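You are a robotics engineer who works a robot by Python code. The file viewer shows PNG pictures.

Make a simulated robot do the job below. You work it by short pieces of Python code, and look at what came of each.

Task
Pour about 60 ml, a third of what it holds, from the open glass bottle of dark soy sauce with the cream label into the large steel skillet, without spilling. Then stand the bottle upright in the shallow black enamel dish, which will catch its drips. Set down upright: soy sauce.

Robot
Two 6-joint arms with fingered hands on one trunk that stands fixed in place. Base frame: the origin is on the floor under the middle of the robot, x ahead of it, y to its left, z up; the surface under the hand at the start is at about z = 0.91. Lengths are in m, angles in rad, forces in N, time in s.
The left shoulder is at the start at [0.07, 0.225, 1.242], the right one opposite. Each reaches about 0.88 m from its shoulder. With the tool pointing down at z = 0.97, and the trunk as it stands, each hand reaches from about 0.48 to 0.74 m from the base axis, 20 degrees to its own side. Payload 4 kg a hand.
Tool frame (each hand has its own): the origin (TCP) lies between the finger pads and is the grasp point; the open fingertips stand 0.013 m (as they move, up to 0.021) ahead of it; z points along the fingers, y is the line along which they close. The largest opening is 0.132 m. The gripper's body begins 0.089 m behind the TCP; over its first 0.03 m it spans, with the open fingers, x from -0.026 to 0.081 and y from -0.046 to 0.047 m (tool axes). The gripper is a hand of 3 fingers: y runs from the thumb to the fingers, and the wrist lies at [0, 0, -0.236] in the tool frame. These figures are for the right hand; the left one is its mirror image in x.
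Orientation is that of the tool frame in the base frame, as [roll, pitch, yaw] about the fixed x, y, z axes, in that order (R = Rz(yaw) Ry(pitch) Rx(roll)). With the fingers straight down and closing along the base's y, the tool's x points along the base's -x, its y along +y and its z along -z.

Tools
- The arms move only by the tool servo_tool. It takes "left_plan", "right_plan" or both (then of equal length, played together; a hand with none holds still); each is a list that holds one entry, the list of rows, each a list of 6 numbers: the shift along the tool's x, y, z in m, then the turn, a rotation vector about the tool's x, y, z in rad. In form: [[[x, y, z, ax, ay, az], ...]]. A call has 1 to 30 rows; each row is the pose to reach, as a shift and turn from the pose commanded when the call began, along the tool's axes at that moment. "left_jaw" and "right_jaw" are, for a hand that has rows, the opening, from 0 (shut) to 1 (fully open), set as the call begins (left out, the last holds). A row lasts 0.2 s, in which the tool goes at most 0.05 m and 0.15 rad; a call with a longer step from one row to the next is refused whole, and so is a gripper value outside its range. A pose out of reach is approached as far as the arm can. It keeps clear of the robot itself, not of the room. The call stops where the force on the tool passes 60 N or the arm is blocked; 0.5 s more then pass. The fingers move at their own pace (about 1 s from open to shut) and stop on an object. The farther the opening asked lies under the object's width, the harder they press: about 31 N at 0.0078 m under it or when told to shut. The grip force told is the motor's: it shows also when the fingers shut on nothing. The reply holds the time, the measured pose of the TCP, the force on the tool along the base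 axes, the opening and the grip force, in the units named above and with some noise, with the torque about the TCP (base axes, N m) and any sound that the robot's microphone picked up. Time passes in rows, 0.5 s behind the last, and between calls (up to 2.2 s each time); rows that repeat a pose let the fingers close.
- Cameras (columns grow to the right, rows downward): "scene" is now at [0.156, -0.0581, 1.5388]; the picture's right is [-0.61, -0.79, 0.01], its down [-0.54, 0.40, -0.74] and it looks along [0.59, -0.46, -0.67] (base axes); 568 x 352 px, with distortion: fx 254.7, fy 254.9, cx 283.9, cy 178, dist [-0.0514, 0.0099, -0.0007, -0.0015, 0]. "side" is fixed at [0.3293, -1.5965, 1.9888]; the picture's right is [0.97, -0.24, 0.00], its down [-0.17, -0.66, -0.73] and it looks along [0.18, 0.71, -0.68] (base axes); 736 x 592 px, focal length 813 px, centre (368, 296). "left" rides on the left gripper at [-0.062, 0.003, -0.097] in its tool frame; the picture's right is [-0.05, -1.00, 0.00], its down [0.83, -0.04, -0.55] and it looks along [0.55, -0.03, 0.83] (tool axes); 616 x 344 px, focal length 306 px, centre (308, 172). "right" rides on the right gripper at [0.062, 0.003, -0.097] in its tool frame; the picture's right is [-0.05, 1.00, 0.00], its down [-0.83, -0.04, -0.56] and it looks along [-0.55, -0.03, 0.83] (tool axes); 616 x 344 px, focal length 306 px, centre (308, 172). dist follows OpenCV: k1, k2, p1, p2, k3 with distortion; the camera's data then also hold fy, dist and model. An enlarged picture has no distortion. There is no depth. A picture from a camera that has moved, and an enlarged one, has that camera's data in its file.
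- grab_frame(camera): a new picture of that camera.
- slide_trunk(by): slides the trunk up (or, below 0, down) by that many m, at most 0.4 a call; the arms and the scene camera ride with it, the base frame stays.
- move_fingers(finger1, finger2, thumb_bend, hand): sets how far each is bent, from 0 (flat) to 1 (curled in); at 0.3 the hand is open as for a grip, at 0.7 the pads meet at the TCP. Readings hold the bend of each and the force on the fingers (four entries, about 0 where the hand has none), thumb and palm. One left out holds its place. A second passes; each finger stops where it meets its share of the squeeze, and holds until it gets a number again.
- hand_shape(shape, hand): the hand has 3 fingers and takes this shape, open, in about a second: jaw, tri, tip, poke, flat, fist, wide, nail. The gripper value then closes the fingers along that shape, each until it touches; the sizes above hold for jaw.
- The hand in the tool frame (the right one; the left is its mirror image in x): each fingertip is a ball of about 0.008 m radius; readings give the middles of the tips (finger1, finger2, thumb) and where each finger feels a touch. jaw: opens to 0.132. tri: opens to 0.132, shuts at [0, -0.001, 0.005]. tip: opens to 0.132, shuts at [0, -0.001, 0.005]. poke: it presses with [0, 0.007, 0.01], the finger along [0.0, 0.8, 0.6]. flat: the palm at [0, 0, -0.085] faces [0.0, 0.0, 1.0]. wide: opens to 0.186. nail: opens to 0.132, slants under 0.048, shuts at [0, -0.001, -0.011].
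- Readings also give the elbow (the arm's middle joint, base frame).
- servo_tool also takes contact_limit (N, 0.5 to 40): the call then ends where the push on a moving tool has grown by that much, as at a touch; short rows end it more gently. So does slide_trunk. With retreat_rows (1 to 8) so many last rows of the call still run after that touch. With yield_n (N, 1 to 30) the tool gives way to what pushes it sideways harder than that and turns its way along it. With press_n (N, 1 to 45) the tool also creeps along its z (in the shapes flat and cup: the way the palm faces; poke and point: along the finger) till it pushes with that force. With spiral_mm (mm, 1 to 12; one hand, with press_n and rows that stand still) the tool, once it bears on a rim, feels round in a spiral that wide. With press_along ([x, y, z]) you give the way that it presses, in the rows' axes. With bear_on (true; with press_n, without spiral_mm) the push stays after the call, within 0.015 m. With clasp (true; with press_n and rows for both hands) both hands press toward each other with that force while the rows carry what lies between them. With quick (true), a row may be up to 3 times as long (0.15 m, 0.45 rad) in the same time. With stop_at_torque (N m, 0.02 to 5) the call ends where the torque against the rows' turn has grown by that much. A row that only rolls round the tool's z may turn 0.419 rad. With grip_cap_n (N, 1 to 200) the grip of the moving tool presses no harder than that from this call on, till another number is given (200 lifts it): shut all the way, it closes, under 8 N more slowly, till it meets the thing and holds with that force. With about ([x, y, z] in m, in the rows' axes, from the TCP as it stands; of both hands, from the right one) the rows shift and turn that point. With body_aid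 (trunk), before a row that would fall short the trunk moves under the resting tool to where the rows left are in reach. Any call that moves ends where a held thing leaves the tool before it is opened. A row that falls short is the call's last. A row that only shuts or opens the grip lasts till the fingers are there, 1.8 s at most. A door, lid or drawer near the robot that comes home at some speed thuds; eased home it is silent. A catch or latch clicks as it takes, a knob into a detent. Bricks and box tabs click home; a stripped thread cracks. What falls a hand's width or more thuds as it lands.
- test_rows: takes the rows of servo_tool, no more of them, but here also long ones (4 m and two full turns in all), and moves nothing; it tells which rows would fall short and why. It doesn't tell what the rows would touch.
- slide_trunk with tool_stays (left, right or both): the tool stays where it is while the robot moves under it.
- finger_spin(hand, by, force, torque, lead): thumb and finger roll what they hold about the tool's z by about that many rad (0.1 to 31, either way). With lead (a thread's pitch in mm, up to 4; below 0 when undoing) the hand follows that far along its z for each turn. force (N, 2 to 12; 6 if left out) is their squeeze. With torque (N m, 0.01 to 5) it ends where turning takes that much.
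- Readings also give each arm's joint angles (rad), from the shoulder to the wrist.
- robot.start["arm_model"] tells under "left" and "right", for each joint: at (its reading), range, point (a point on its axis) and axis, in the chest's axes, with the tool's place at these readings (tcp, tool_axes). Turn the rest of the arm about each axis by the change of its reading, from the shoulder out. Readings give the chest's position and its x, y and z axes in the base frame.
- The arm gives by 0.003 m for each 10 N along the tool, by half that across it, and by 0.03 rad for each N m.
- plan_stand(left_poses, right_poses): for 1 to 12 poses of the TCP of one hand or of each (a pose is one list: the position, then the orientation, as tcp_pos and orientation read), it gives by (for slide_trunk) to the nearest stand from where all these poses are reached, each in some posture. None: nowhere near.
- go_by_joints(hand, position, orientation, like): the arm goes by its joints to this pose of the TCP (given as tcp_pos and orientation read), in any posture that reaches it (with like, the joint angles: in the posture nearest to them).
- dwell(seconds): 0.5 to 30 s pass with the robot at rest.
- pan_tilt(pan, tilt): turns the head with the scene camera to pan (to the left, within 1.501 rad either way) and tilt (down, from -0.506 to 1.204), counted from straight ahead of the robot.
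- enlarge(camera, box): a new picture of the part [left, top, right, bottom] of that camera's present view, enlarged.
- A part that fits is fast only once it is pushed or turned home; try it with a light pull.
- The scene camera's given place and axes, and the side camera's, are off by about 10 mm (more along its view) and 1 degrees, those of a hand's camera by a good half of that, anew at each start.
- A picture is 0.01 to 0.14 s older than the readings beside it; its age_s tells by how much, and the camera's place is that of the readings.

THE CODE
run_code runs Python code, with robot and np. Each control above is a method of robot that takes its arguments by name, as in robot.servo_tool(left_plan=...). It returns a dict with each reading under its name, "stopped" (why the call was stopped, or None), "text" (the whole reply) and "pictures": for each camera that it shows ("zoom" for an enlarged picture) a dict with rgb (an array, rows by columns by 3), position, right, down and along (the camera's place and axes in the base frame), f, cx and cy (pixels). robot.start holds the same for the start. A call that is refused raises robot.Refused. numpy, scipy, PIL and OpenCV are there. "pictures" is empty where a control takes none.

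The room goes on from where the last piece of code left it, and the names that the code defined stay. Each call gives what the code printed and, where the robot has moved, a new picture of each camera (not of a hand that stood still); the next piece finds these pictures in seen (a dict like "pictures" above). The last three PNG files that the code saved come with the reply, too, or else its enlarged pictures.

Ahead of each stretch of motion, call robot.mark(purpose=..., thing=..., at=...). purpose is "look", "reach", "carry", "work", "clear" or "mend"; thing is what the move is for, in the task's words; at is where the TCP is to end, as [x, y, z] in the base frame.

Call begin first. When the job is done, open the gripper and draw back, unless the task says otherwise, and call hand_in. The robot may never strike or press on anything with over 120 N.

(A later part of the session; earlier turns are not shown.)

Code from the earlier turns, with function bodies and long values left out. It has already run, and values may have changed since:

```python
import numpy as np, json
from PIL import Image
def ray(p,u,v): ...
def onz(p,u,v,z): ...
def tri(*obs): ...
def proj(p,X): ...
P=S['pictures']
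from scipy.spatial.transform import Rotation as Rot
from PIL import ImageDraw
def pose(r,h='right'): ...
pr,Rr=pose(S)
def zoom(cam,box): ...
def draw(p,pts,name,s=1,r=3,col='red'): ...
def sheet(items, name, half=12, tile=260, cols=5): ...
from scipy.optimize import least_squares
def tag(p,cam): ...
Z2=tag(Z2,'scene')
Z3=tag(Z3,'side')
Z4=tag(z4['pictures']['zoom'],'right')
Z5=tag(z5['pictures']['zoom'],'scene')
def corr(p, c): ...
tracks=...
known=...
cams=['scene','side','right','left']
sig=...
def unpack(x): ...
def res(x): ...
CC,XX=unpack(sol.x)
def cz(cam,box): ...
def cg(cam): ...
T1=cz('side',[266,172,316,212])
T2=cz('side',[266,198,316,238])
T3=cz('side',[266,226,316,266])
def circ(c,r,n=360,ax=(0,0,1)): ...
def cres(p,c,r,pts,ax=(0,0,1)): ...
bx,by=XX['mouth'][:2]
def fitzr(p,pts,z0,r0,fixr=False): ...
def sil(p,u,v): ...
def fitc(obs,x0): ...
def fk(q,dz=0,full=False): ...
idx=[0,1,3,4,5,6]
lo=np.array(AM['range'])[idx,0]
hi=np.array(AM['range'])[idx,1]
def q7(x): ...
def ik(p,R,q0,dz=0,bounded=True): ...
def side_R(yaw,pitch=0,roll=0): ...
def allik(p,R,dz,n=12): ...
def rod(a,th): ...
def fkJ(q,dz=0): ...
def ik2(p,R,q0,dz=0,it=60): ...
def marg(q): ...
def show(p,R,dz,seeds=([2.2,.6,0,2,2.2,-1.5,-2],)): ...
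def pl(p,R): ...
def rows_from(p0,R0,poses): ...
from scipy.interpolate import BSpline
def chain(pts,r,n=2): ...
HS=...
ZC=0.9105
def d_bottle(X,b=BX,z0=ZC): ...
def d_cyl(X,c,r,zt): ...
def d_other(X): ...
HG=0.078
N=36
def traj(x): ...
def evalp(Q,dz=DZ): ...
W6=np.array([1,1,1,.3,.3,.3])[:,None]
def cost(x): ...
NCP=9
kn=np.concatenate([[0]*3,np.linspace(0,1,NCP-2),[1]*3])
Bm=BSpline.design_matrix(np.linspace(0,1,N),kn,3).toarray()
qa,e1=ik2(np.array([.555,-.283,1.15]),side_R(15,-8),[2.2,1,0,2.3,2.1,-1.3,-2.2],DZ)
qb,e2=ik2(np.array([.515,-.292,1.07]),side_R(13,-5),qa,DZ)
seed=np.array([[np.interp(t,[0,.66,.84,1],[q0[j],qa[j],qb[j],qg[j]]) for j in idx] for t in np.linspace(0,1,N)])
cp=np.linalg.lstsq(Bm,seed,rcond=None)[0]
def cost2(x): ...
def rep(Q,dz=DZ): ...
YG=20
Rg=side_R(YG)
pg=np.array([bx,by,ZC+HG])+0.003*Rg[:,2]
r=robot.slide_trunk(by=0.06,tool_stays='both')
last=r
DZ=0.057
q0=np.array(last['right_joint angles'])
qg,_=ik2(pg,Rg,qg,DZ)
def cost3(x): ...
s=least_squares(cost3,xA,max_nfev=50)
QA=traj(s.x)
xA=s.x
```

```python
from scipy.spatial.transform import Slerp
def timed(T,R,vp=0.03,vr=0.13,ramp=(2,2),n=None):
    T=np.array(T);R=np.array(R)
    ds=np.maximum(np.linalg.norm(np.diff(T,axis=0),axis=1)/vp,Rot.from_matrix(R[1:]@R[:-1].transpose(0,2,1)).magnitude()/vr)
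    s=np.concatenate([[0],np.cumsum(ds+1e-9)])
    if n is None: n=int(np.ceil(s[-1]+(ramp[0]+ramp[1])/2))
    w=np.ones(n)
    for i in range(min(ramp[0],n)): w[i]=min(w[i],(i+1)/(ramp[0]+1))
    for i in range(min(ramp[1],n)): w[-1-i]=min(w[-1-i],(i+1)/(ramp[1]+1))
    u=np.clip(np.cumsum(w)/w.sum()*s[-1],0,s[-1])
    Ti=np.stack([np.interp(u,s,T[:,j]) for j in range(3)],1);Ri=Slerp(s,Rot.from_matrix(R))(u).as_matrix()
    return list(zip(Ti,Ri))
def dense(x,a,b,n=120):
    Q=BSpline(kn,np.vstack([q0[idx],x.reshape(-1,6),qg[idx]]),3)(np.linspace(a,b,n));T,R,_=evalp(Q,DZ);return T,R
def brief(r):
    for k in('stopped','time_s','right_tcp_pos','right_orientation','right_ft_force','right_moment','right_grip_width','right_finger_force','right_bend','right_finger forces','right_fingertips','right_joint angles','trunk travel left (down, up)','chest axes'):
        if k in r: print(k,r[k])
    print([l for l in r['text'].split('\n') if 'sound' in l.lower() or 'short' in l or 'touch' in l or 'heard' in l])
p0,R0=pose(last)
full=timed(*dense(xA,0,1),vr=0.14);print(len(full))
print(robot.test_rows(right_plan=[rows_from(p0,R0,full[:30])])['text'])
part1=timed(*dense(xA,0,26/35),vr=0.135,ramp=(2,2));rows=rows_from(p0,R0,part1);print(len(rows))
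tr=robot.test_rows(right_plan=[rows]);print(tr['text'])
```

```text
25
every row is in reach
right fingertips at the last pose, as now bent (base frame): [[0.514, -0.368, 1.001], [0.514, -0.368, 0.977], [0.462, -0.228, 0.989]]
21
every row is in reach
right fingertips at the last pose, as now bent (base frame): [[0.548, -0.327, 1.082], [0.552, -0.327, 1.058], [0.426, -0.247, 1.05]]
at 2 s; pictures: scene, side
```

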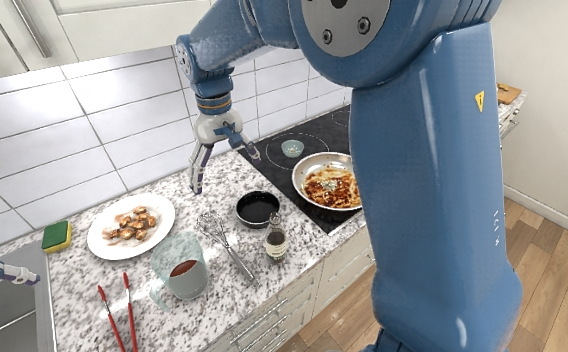

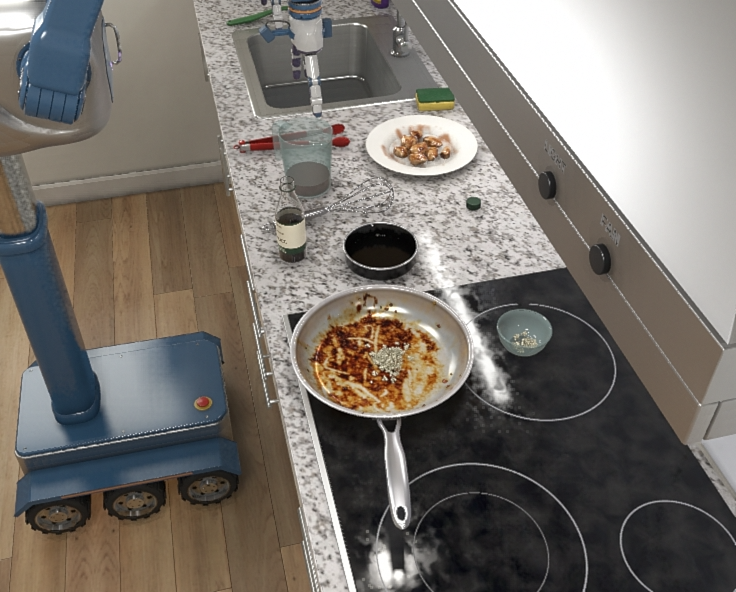

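```python
L0scene=cz('scene',[255,207,299,267])
robot.mark(purpose='reach',thing='soy sauce bottle',at=[float(v) for v in pg])
last=robot.servo_tool(right_plan=[rows],right_jaw=1.0);brief(last)
p,R=pose(last);print(p-part1[-1][0],Rot.from_matrix(R@part1[-1][1].T).as_rotvec())
```

```text
stopped None
time_s 6.9
right_tcp_pos [0.4863, -0.2921, 1.0586]
right_orientation [0.855, -1.392, -2.991]
right_ft_force [-0.2, -0.5, -0.7]
right_moment [0.02, 0.01, -0.02]
right_grip_width 0.132
right_finger_force 0.1
right_bend [0.3, 0.3, 0.3]
right_finger forces [0.1, 0.0, 0.0, 0.1, 0.1, 0.0]
right_fingertips [[0.0116, 0.0737, 0.0051], [-0.0128, 0.0749, 0.005], [-0.0002, -0.0749, 0.004]]
right_joint angles [1.972, 1.063, 0.0, 1.726, 1.087, -1.41, -1.52]
trunk travel left (down, up) [-0.835, 0.005]
chest axes [[0.9998, 0.0, -0.0191], [0.0, 1.0, 0.0], [0.0191, 0.0, 0.9998]]
[]
[-0.0013 -0.002  -0.0002] [ 0.0039 -0.0078  0.0058]
at 7 s; pictures: scene, right, side, 051_zoom.png
```

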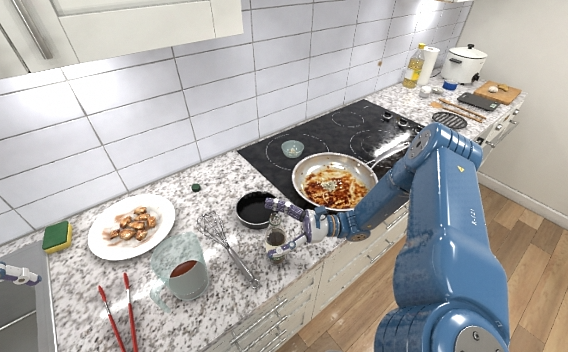

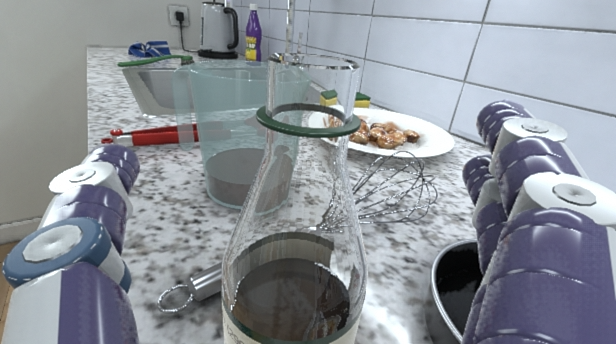

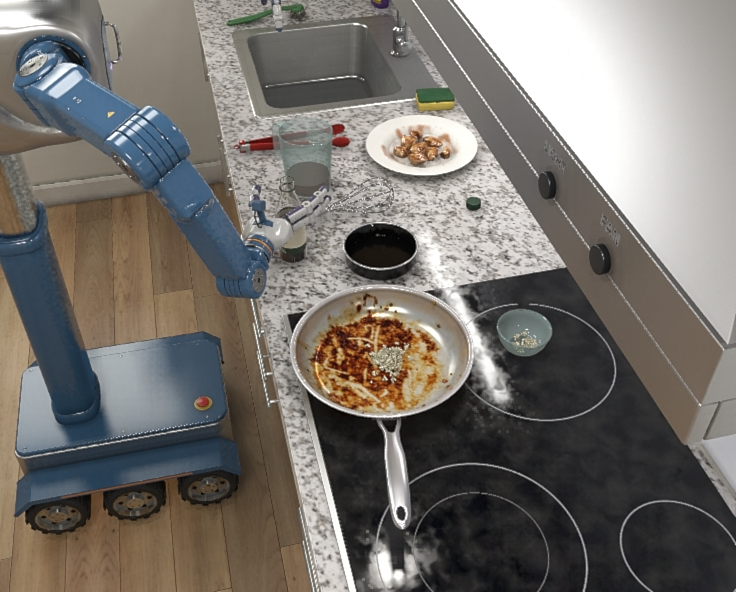

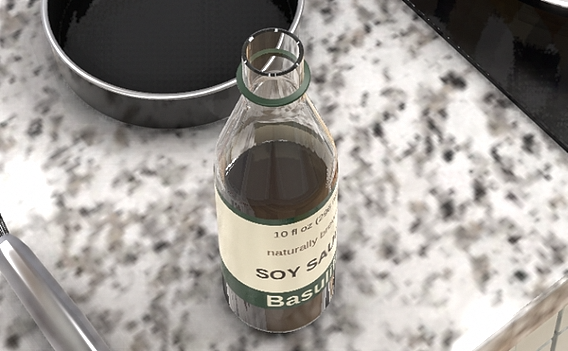

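```python
def overlay(p,curves,name,s=2):
    im=Image.fromarray(p['rgb']); im=im.resize((int(im.width*s),int(im.height*s)),Image.LANCZOS); d=ImageDraw.Draw(im)
    for X,col in curves:
        ok=(X-p['position'])@p['along']>0.01
        if not ok.any(): continue
        for u,v in proj(p,X[ok]):
            u=(u+.5)*s-.5;v=(v+.5)*s-.5
            d.rectangle([u,v,u+1,v+1],fill=col)
    im.save(name)
H1raw=tag(seen['right'],'right');H1=corr(H1raw,CC['right'])
bc=lambda z,r,n=60:circ([bx,by,z],r,n)
overlay(H1,[(bc(1.0998,.0135),'red'),(bc(1.0829,.0164),'red'),(bc(1.0146,.029),'yellow'),(bc(0.9985,.027),'cyan'),(bc(1.069,.0135),'orange'),(circ([.6564,-.3514,.9456],.0763,120),'red'),(XX['cap'][None],'red'),(XX['tong'][None],'cyan'),(XX['wring'][None],'red')],'a.png',2.4)
Ha=tag(zoom('right',[230,40,390,200]),'right');Hb=tag(zoom('right',[215,200,375,344]),'right')
Image.fromarray(Ha['rgb']).resize((1232,688),Image.LANCZOS).save('b.png');Image.fromarray(Hb['rgb']).resize((1232,688),Image.LANCZOS).save('c.png')
H1pose=pose(last)
```

```text
at 7 s; pictures: a.png, b.png, c.png
```

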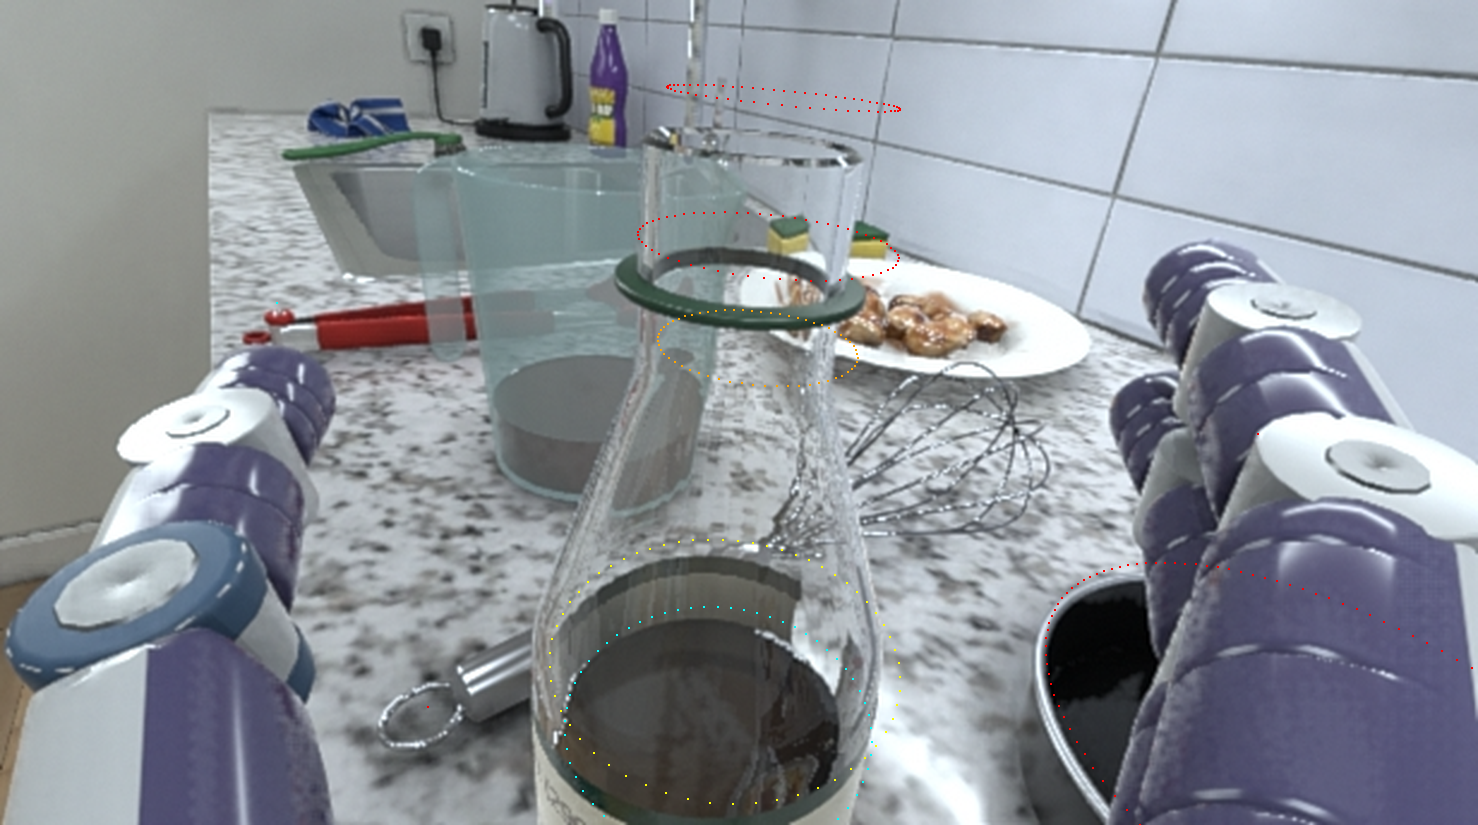

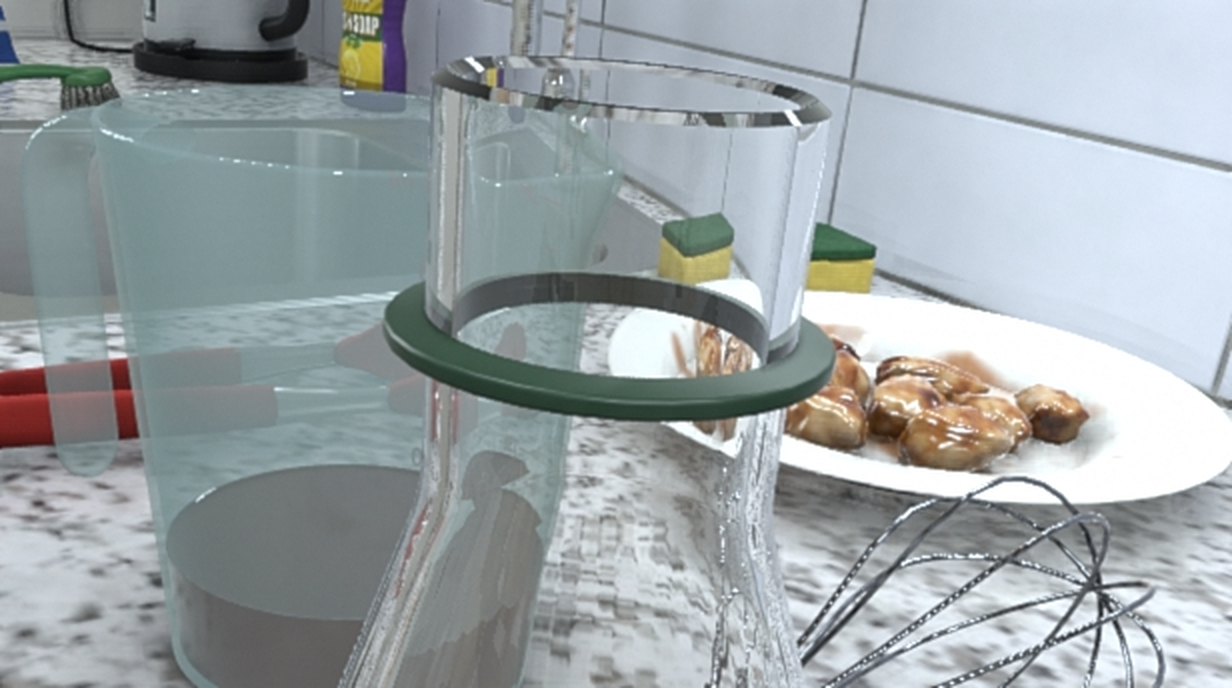

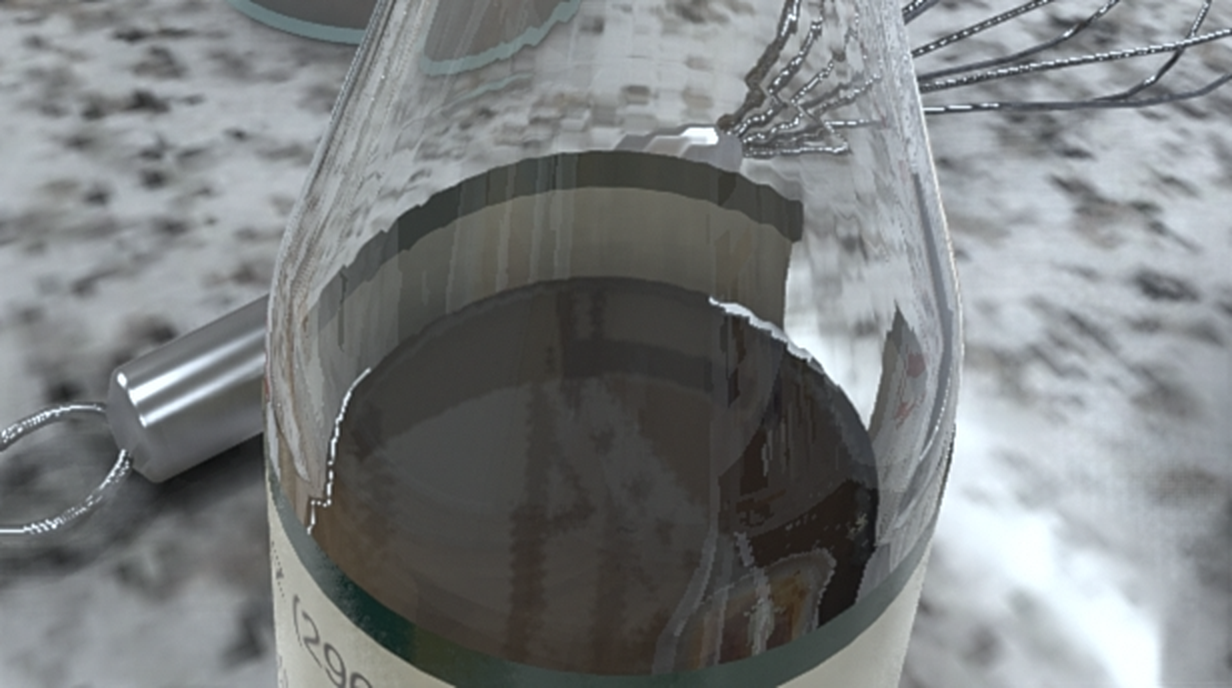

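```python
P2={k:tag(seen[k],k) for k in('scene','side','right')}
Pold=P;P={**P,**P2}
p,R=pose(last);tips2=p+np.array(last['right_fingertips'])@R.T
us=proj(corr(P['scene'],CC['scene']),tips2);ud=proj(corr(P['side'],CC['side']),tips2)
items=[('right',115,134),('right',176,298),('scene',*us[0]),('scene',*us[2]),('side',*ud[0]),('side',*ud[2]),('right',113,165),('right',503,122),('right',480,174),('scene',198,187)]
SH2=sheet(items[:1]+items[2:6]+items[9:],'a.png',half=12,tile=400,cols=3)
im=Image.open('a.png');d=ImageDraw.Draw(im)
for q in SH2[1:5]:
    for u,v in proj(corr(q,CC[q['cam']]),tips2): d.ellipse([u-3,v-3,u+3,v+3],outline='red')
    print(proj(corr(q,CC[q['cam']]),tips2))
im.save('a.png')
SH3=sheet([items[1]]+items[6:9],'b.png',half=32,tile=400,cols=2)
tipsC=tips2
im=Image.open('b.png');d=ImageDraw.Draw(im)
for q,t in zip(SH3[1:],tips2[[2,0,1]]):
    qq=corr(q,CC['right']);u,v=proj(qq,t)[0];rr=qq['f']*.008/((t-qq['position'])@qq['along']);d.ellipse([u-rr,v-rr,u+rr,v+rr],outline='red');print(u,v,rr)
im.save('b.png')
```

```text
[[ 600.1858  204.1842]
 [ 587.6446  280.5038]
 [ 649.9082 1082.2686]]
[[ 952.0793 -654.0751]
 [ 939.7163 -578.8395]
 [1001.0957  211.5387]]
[[ 200.5214  605.2255]
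 [ 234.3472  710.1882]
 [-527.658   597.932 ]]
[[1335.6565  616.0363]
 [1369.4823  720.999 ]
 [ 607.4771  608.7429]]
618.159618799835 189.25414584233778 130.071925632363
292.09568052776535 558.7952234617698 141.73479058227002
729.1295485926019 592.5760382591569 126.0842895161761
at 7 s; pictures: a.png, b.png
```

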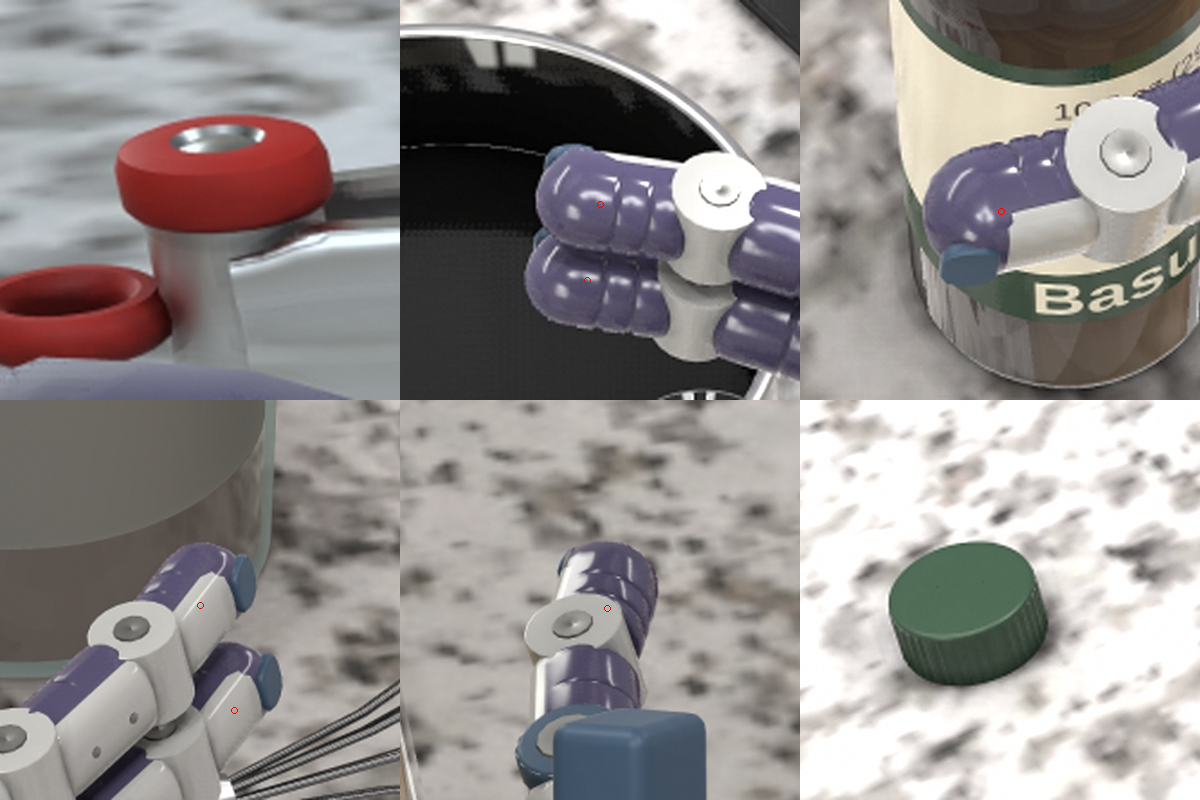

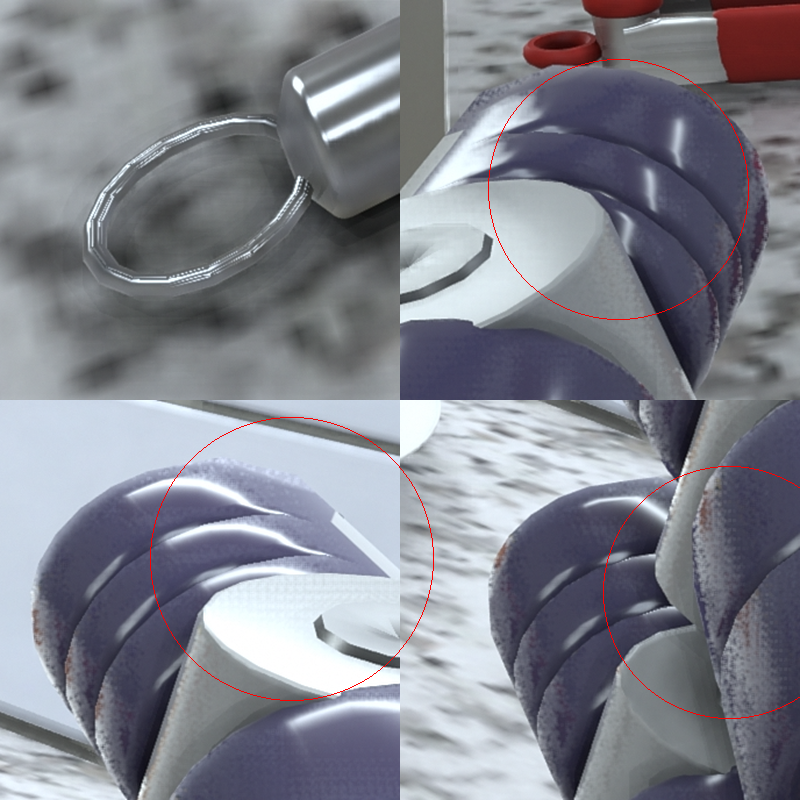

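```python
def scaled(p,s):
    q=dict(p);q.update(f=p['f']*s,cx=(p['cx']+.5)*s-.5,cy=(p['cy']+.5)*s-.5);return q
def uncorr(p,c):
    Rc2=np.stack([p['right'],p['down'],p['along']],1);Rc=Rc2@Rot.from_rotvec(c[3:]).as_matrix().T
    q=dict(p);q.update(position=p['position']-Rc@c[:3],right=Rc[:,0],down=Rc[:,1],along=Rc[:,2]);return q
rT1,rT2,rT3=[uncorr(t,CC['side']) for t in(T1,T2,T3)];rL0=uncorr(L0scene,CC['scene'])
Ha2,Hb2=scaled(Ha,2),scaled(Hb,2);H24=scaled(H1raw,2.4)
tracks2={k:list(v) for k,v in tracks.items() if k not in('mouth','dish')}
tracks2['tong'].append((SH2[0],219,137,8));tracks2['wring'].append((SH3[0],200,205,5));tracks2['cap'].append((SH2[5],963,590,5))
known2=[(a,b,c,d,e*2) for a,b,c,d,e in known]+[(tips2[0],SH2[1],587,200,8),(tips2[1],SH2[1],576,280,8),(tips2[2],SH2[2],978,205,8),(tips2[0],SH2[3],206,586,7),(tips2[1],SH2[3],240,688,7),(tips2[2],SH2[4],608,590,7),
 (tips2[2],SH3[1],612,222,20),(tips2[0],SH3[2],205,632,20),(tips2[1],SH3[3],640,630,20)]
# circle params: bx,by,zm,rm,zr,rr,zl,rb,zlb,zb, dish x,y,z,r
def circobs(c):
    bx_,by_,zm,rm,zr,rr,zl,rb,zlb,zb,dx,dy,dz_,dr=c
    return [(rT1,[bx_,by_,zm],rm,[(203,122),(410,119),(306,61),(306,180)],2),(Ha2,[bx_,by_,zm],rm,[(430,83),(832,113),(700,127),(560,57)],4),
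     (Z5,[bx_,by_,zm],rm,[(251,55),(312,54),(281,32),(282,78)],1.5),(rL0,[bx_,by_,zm],rm,[(241,52),(304,51),(272,27),(273,77)],1.5),
     (rT1,[bx_,by_,zr],rr,[(190,231),(440,226)],2),(Ha2,[bx_,by_,zr],rr,[(384,328),(836,360)],4),
     (rT2,[bx_,by_,zl],rb,[(345,383),(170,338),(530,322)],2),(Hb2,[bx_,by_,zl],rb,[(650,675),(400,610),(850,610),(290,510)],5),
     (rT3,[bx_,by_,zlb],rb,[(380,421),(250,394),(550,366),(480,404)],2),
     (Z3,[dx,dy,dz_],dr,[(277,115),(463,112),(370,54),(370,171)],1.5),(Z2,[dx,dy,dz_],dr,[(155,110),(240,46),(235,164)],1.5),(Z4,[dx,dy,dz_],dr,[(178,205),(392,232),(265,123),(305,318)],2),(H24,[dx,dy,dz_],dr,[(1034,660),(1120,571),(1070,780)],3)]
silobs=[(rT2,158,500),(rT2,585,500),(rT3,172,230),(rT3,593,200),(Hb2,278,680),(Hb2,904,680),(Hb2,269,520),(Hb2,940,500)]
names2=list(tracks2)
def unpack2(x): return {c:x[6*i:6*i+6] for i,c in enumerate(cams)},{n:x[24+3*i:27+3*i] for i,n in enumerate(names2)},x[24+3*len(names2):]
def axdist(p,u,v,c,ax=np.array([0,0,1.])):
    o,d=ray(p,u,v);n=np.cross(d,ax);n/=np.linalg.norm(n);return (o-np.array(c))@n
def res2(x):
    c,X,b=unpack2(x);r=[]
    for k in cams:r+=list(c[k]/sig[k])
    for n in names2:
        for p,u,v,s in tracks2[n]: r+=list((proj(corr(p,c[p['cam']]),X[n])[0]-[u,v])/s)
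    for Xk,p,u,v,s in known2: r+=list((proj(corr(p,c[p['cam']]),Xk)[0]-[u,v])/s)
    r.append((X['hobF'][2]-X['hobB'][2])/0.002)
    for p,cc,rr,pts,s in circobs(b): r+=list(cres(corr(p,c[p['cam']]),cc,rr,pts)/s)
    for p,u,v in silobs: r.append((abs(axdist(corr(p,c[p['cam']]),u,v,[b[0],b[1],0]))-b[7])/.0004)
    r.append((b[9]-.9105)/.01)
    return np.array(r)
x0=np.concatenate([CC[k] for k in cams]+[XX[n] for n in names2]+[[bx,by,1.0998,.0135,1.083,.0164,1.0146,.029,.938,.9105,.6564,-.3514,.9456,.0763]])
sol=least_squares(res2,x0,x_scale=1e-3,loss='soft_l1');CC2,XX2,BB=unpack2(sol.x)
print(sol.cost,np.round(sol.fun,1));
for k in cams:print(k,CC2[k])
print(XX2,BB)
```

```text
18.094102693594763 [ 1.6  0.3 -0.9 -0.2  0.2  0.5 -0.2 -0.  -1.   0.1 -0.6 -0.2  1.4  0.1
 -0.2  0.1 -1.  -0.7 -0.6  0.8  0.4 -0.5 -0.4  0.1 -0.5  0.3 -0.4 -0.4
  0.6 -0.7  0.3 -0.1  0.2 -0.4 -0.2  0.3 -0.3 -0.3  0.  -0.4  0.1  0.2
  0.1  0.  -0.1 -0.2 -0.7 -0.  -0.5  0.5 -0.7  0.7  0.   0.3 -0.   0.1
  0.1 -0.3 -0.  -0.  -0.   0.   0.1  0.1  0.1 -0.1  0.2 -0.5 -0.2 -0.3
  0.6 -0.8  0.3 -0.9 -0.4 -0.9  0.2 -0.2  0.  -0.6  1.1 -0.4 -0.3  0.9
 -0.3  1.3  0.8  0.7  0.4  0.  -0.1 -1.1  0.7 -0.1  0.   0.3  0.6  0.1
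  0.1 -0.4  0.1 -0.6 -1.4 -0.1 -0.1 -0.7 -0.3 -0.2 -0.1 -0.5 -0.3  0.1
  0.2  0.  -0.3  0.9 -1.3 -1.   0.3  1.2 -0.1 -0.5  0.1  0.1  0.  -0.2
  0.4 -0.3  0.4  0.1  0.4 -0.5  0.7  0.2 -0.4 -0.3  1.1  0.7 -1.3 -1.3
 -0.4 -0.3 -0.3 -0.3  0.3  1.   0.1 -0.4  0. ]
scene [ 0.0114  0.0019 -0.0111 -0.002   0.0028  0.0065]
side [-0.0012 -0.0002 -0.0117  0.0009 -0.0075 -0.0026]
right [ 0.0057  0.0005 -0.0012  0.0006 -0.0068 -0.005 ]
left [-0.0022  0.0031  0.0027 -0.0034 -0.0029  0.0005]
{'hobF': array([ 0.4286, -0.479 ,  0.9141]), 'hobB': array([ 1.021 , -0.4784,  0.914 ]), 'cap': array([ 0.901 , -0.2288,  0.9241]), 'wring': array([ 0.4439, -0.2016,  0.9163]), 'wj': array([ 0.5754, -0.1933,  0.9323]), 'tong': array([0.4285, 0.1108, 0.9428]), 'drop': array([ 0.6767, -0.7204,  0.9231]), 'drop2': array([ 0.6764, -0.7377,  0.9298])} [ 0.4806 -0.3013  1.0979  0.0137  1.0817  0.0165  1.0139  0.0294  0.9358
  0.9105  0.6549 -0.3532  0.9444  0.0772]
at 7 s; pictures: none, as the robot has not moved
```

```python
CC=CC2;bx,by=BB[:2];ZM=BB[2];ZL=BB[6]
cT1,cT2,cT3=[corr(t,CC['side']) for t in(rT1,rT2,rT3)];cHa,cHb=corr(Ha2,CC['right']),corr(Hb2,CC['right']);cL0=corr(rL0,CC['scene'])
print('bottom',fitzr(cT3,[(395,553),(230,497),(570,490),(310,541),(490,537)],.912,.027))
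print('mouth inner',fitzr(cT1,[(217,122),(396,119),(306,70),(306,171)],1.099,.0115),fitzr(cHa,[(462,84),(798,108),(690,113),(570,66)],1.099,.0115))
for r_ in(.026,.0265,.027,.0275):
    print(r_,'liq',fitzr(cT2,[(365,227),(300,234),(430,236)],1.0,r_,True)[0],fitzr(cHb,[(590,277),(520,285),(680,287)],1.0,r_,True)[0],fitzr(cL0,[(276,141),(255,146),(300,146)],1.0,r_,True)[0])
print('label far',fitzr(cT2,[(360,128),(290,139),(440,141)],1.01,.0294,True)[0],fitzr(cHb,[(600,151),(510,163),(690,159)],1.01,.0294,True)[0])
# outline fit: profile with straight cone
outl=[(cT1,208,170),(cT1,415,170),(cT1,218,315),(cT1,424,295),(cT1,180,440),(cT1,497,440),(cT2,134,205),(cT2,560,190),(cT2,170,80),(cT2,512,80),(cT2,146,150),(cT2,545,150),
(cHa,425,200),(cHa,818,200),(cHa,421,440),(cHa,781,440),(cHa,413,500),(cHa,776,500),(cHa,378,590),(cHa,785,590),(cHa,345,670),(cHa,799,670),(cHb,372,10),(cHb,902,10),(cHb,330,120),(cHb,927,120),(cHb,289,220),(cHb,951,220),(cHb,268,320),(cHb,964,320)]
def prof(z,x): # x: z1,z2,rn,smooth
    t=np.clip((z-x[0])/(x[1]-x[0]),0,1);s_=x[3]*(1-np.cos(np.pi*t))/2+(1-x[3])*t
    return .0293+(x[2]-.0293)*s_
def gap(p,u,v,x):
    o,d=ray(p,u,v);t0=((np.array([bx,by])-o[:2])@d[:2])/(d[:2]@d[:2]);t=t0+np.linspace(-.04,.04,400);X=o+np.outer(t,d)
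    return (np.hypot(X[:,0]-bx,X[:,1]-by)-prof(X[:,2],x)).min()
s=least_squares(lambda x:np.array([gap(p,u,v,x) for p,u,v in outl])*1000,[1.018,1.07,.0135,.3],x_scale=[1e-3,1e-3,1e-3,.1]);print(s.x,np.round(s.fun,1));PROF=s.x
```

```text
bottom (array([0.9108, 0.0282]), array([ 0.3,  2. , -3.3,  2.4, -1.4]))
mouth inner (array([1.0979, 0.0117]), array([-0.6,  0. ,  0.5,  0.4])) (array([1.098 , 0.0115]), array([-3.5,  1.3,  3.2,  1.5]))
0.026 liq [0.9985] [0.9988] [0.997]
0.0265 liq [0.9981] [0.9983] [0.9963]
0.027 liq [0.9977] [0.9978] [0.9955]
0.0275 liq [0.9973] [0.9973] [0.9948]
label far [1.0125] [1.0128]
[1.0191 1.0701 0.0135 0.3388] [-0.1  0.1 -0.2 -0.5 -0.3 -0.5  0.1 -0.2 -0.  -0.2  0.2 -0.2  0.   0.1
 -0.   0.1 -0.3  0.3  0.1  0.1  0.2  0.   0.3  0.4 -0.2  0.2  0.1  0.4
 -0.3  0.2]
at 7 s; pictures: none, as the robot has not moved
```

```python
ZC=0.909
pg2=np.array([bx,by,ZC+HG])+0.005*Rg[:,2]
T,R=dense(xA,26/35,1);T=T+(pg2-pg)*np.linspace(.3,1,len(T))[:,None]
p0,R0=pose(last)
part2=timed(T,R,vr=0.12,ramp=(1,2));rows=rows_from(p0,R0,part2);print(len(rows))
tr=robot.test_rows(right_plan=[rows]);print(tr['text'])
assert 'every row is in reach' in tr['text']
robot.mark(purpose='reach',thing='soy sauce bottle',at=[float(v) for v in pg2])
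last=robot.servo_tool(right_plan=[rows],right_jaw=0.8);brief(last)
p,R=pose(last);dp=pg2-p;dr=Rot.from_matrix(Rg@R.T).as_rotvec();print(dp,dr)
PRE=tag(robot.grab_frame(camera='right')['pictures']['right'],'right')
if last['stopped'] is None and np.linalg.norm(dp)<.006 and np.linalg.norm(dr)<.03:
    last=robot.servo_tool(right_plan=[rows_from(p,R,[(pg2,Rg)]*4)],right_jaw=0.0);brief(last)
Image.fromarray(PRE['rgb']).save('a.png')
```

```text
8
every row is in reach
right fingertips at the last pose, as now bent (base frame): [[0.515, -0.367, 1.0], [0.515, -0.367, 0.976], [0.463, -0.227, 0.988]]
stopped None
time_s 9.6
right_tcp_pos [0.4844, -0.299, 0.9878]
right_orientation [2.214, -1.563, 1.276]
right_ft_force [0.1, 0.3, 0.0]
right_moment [-0.02, -0.04, -0.01]
right_grip_width 0.104
right_finger_force 0.0
right_bend [0.38, 0.38, 0.39]
right_finger forces [0.1, 0.0, 0.1, 0.0, 0.1, 0.0]
right_fingertips [[0.0115, 0.0609, 0.0049], [-0.0124, 0.0607, 0.0053], [0.0007, -0.0613, 0.0037]]
right_joint angles [1.695, 0.855, 0.0, 2.046, 1.944, -1.642, -1.983]
trunk travel left (down, up) [-0.835, 0.005]
chest axes [[0.9998, 0.0, -0.0191], [0.0, 1.0, 0.0], [0.0191, 0.0, 0.9998]]
[]
[ 0.0009 -0.0006 -0.0008] [ 0.0075 -0.0023  0.0007]
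stopped None
time_s 10.9
right_tcp_pos [0.4867, -0.2995, 0.9881]
right_orientation [-0.045, -1.567, -2.751]
right_ft_force [0.3, -0.8, 0.1]
right_moment [-0.01, -0.03, -0.01]
right_grip_width 0.0836
right_finger_force 0.0
right_bend [0.47, 0.47, 0.41]
right_finger forces [0.1, 0.1, 0.0, 0.1, 0.1, 0.1]
right_fingertips [[0.0126, 0.0443, 0.0046], [-0.0117, 0.0441, 0.0051], [0.0004, -0.0585, 0.004]]
right_joint angles [1.688, 0.843, 0.0, 2.035, 1.95, -1.66, -1.969]
trunk travel left (down, up) [-0.835, 0.005]
chest axes [[0.9998, 0.0, -0.0192], [0.0, 1.0, 0.0], [0.0192, 0.0, 0.9998]]
[]
at 11 s; pictures: scene, right, side, a.png
```

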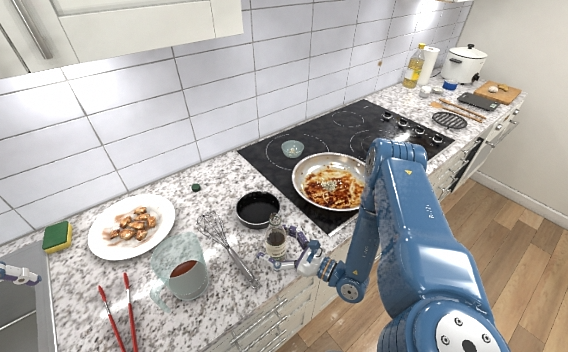

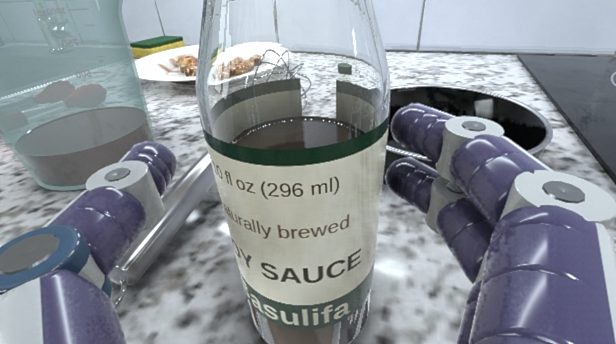

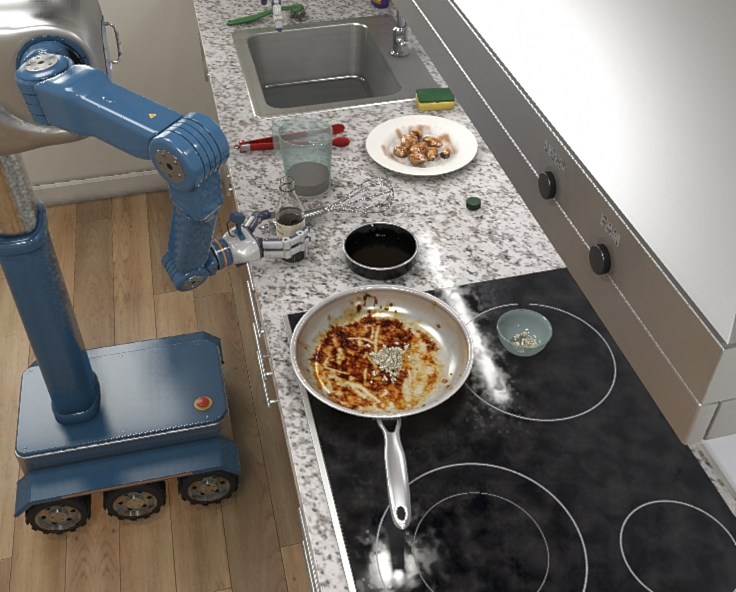

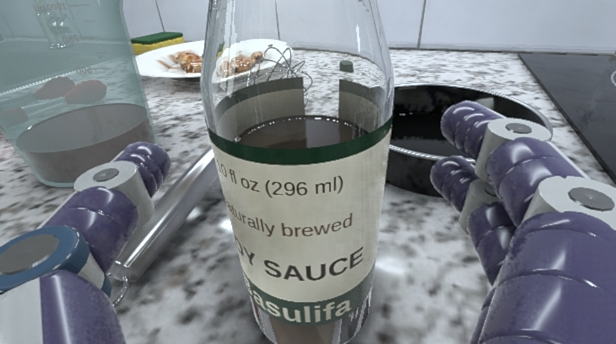

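```python
last=robot.dwell(seconds=1.0);print(last['text'])
```

```text
time_s: 13.2
left_tcp_pos: [0.5471, 0.2254, 1.2036]
left_orientation: [-3.14, -0.003, -3.142]
left_ft_force: [-0.5, -0.7, -0.5]
left_mean force: [0.0, 0.08, -0.06]
left_moment: [0.0, 0.0, -0.04]
left_grip_width: 0.1319
left_finger_force: 0.0
left_shape: jaw
left_bend: [0.3, 0.3, 0.3]
left_finger forces: [0.0, 0.0, 0.0, 0.0, 0.0, 0.0]
left_fingertips: [[-0.0118, 0.0745, 0.0049], [0.0121, 0.0739, 0.0057], [-0.0007, -0.075, 0.0035]]
left_joint angles: [2.719, 0.0, 0.0, 1.672, 0.0, -1.031, 1.571]
left_elbow: [0.2307, 0.226, 1.583]
right_tcp_pos: [0.487, -0.2992, 0.9882]
right_orientation: [-0.11, -1.565, -2.687]
right_ft_force: [0.8, 0.6, 0.2]
right_mean force: [1.11, 0.96, 0.43]
right_moment: [0.03, 0.01, -0.02]
right_grip_width: 0.0471
right_finger_force: 30.8
right_shape: jaw
right_bend: [0.61, 0.61, 0.52]
right_finger forces: [13.8, 13.8, 0.0, 0.0, 29.7, 0.0]
right_fingertips: [[0.0123, 0.0237, 0.0042], [-0.0122, 0.0239, 0.0041], [0.0001, -0.0387, 0.0039]]
right_touch: [[0.0125, 0.0203, 0.0017], [-0.0124, 0.0197, 0.0023], [-0.0003, -0.0345, -0.0007]]
right_joint angles: [1.688, 0.841, 0.0, 2.037, 1.953, -1.66, -1.969]
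right_elbow: [0.286, -0.4646, 1.2974]
trunk travel left (down, up): [-0.835, 0.005]
chest position: [0.0244, 0.0004, 1.3009]
chest axes: [[0.9998, 0.0, -0.0193], [0.0, 1.0, -0.0001], [0.0193, 0.0001, 0.9998]]
head pan, tilt: [-0.654, 0.717]
at 13 s; pictures: scene, right, side
```

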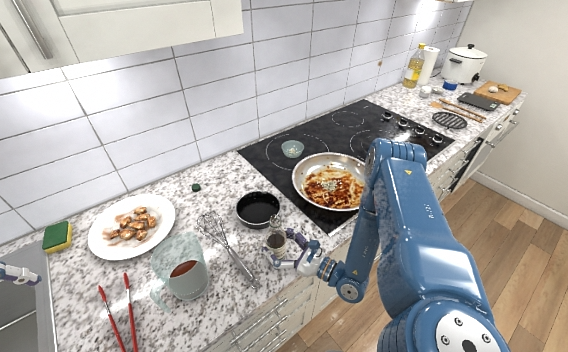

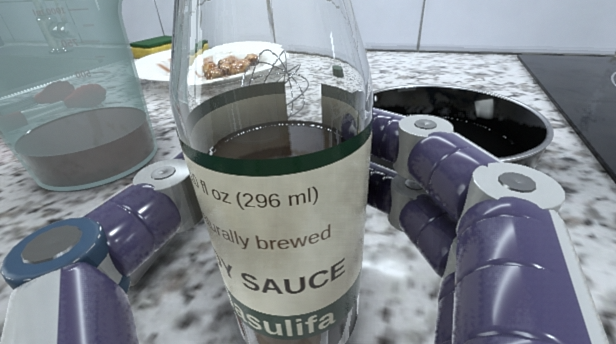

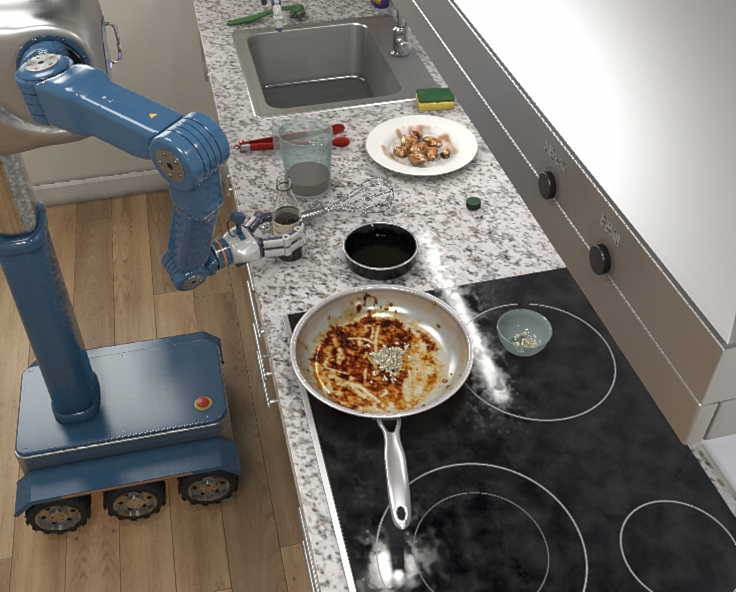

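```python
from scipy.ndimage import map_coordinates,gaussian_filter
def avg_frame(cam,n=4,box=None):
    ps=[(zoom(cam,box) if box else robot.grab_frame(camera=cam)['pictures'][cam]) for _ in range(n)]
    q=tag(ps[0],cam);q['rgb']=np.mean([p['rgb'] for p in ps],0).round().astype(np.uint8);return q
G1=avg_frame('right',3);G1pose=pose(last)
def intool(p,pose_):
    # camera expressed in the tool frame, from the mount (constant)
    q=dict(p);q.update(MOUNT);return q
p,R=G1pose
MOUNT0=dict(position=R.T@(G1['position']-p),right=R.T@G1['right'],down=R.T@G1['down'],along=R.T@G1['along']);print(MOUNT0)
p,R=H1pose;print(R.T@(H1raw['position']-p),R.T@H1raw['right'],R.T@H1raw['down'],R.T@H1raw['along'])
print(R.T@(H1raw['position']-p)-Rr.T@(Pold['right']['position']-pr),Rr.T@Pold['right']['right'],Rr.T@Pold['right']['along'])
Image.fromarray(G1['rgb'][:,140:420]).resize((280*3,344*3),Image.LANCZOS).save('a.png')
Image.fromarray(PRE['rgb'][:,160:440]).resize((280*3,344*3),Image.LANCZOS).save('b.png')
Image.fromarray(zoom('side',[240,165,340,275])['rgb']).save('c.png')
```

```text
{'position': array([ 0.0616,  0.0026, -0.0986]), 'right': array([-0.051 ,  0.9987,  0.0011]), 'down': array([-0.8305, -0.0418, -0.5554]), 'along': array([-0.5547, -0.0292,  0.8316])}
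[ 0.0621  0.0002 -0.0966] [-0.0527  0.9987 -0.0006] [-0.8314 -0.0442 -0.554 ] [-0.5533 -0.0287  0.8324]
[-0.002  -0.0043  0.0002] [-0.052   0.9986  0.0012] [-0.5548 -0.0299  0.8314]
at 13 s; pictures: a.png, b.png, c.png
```

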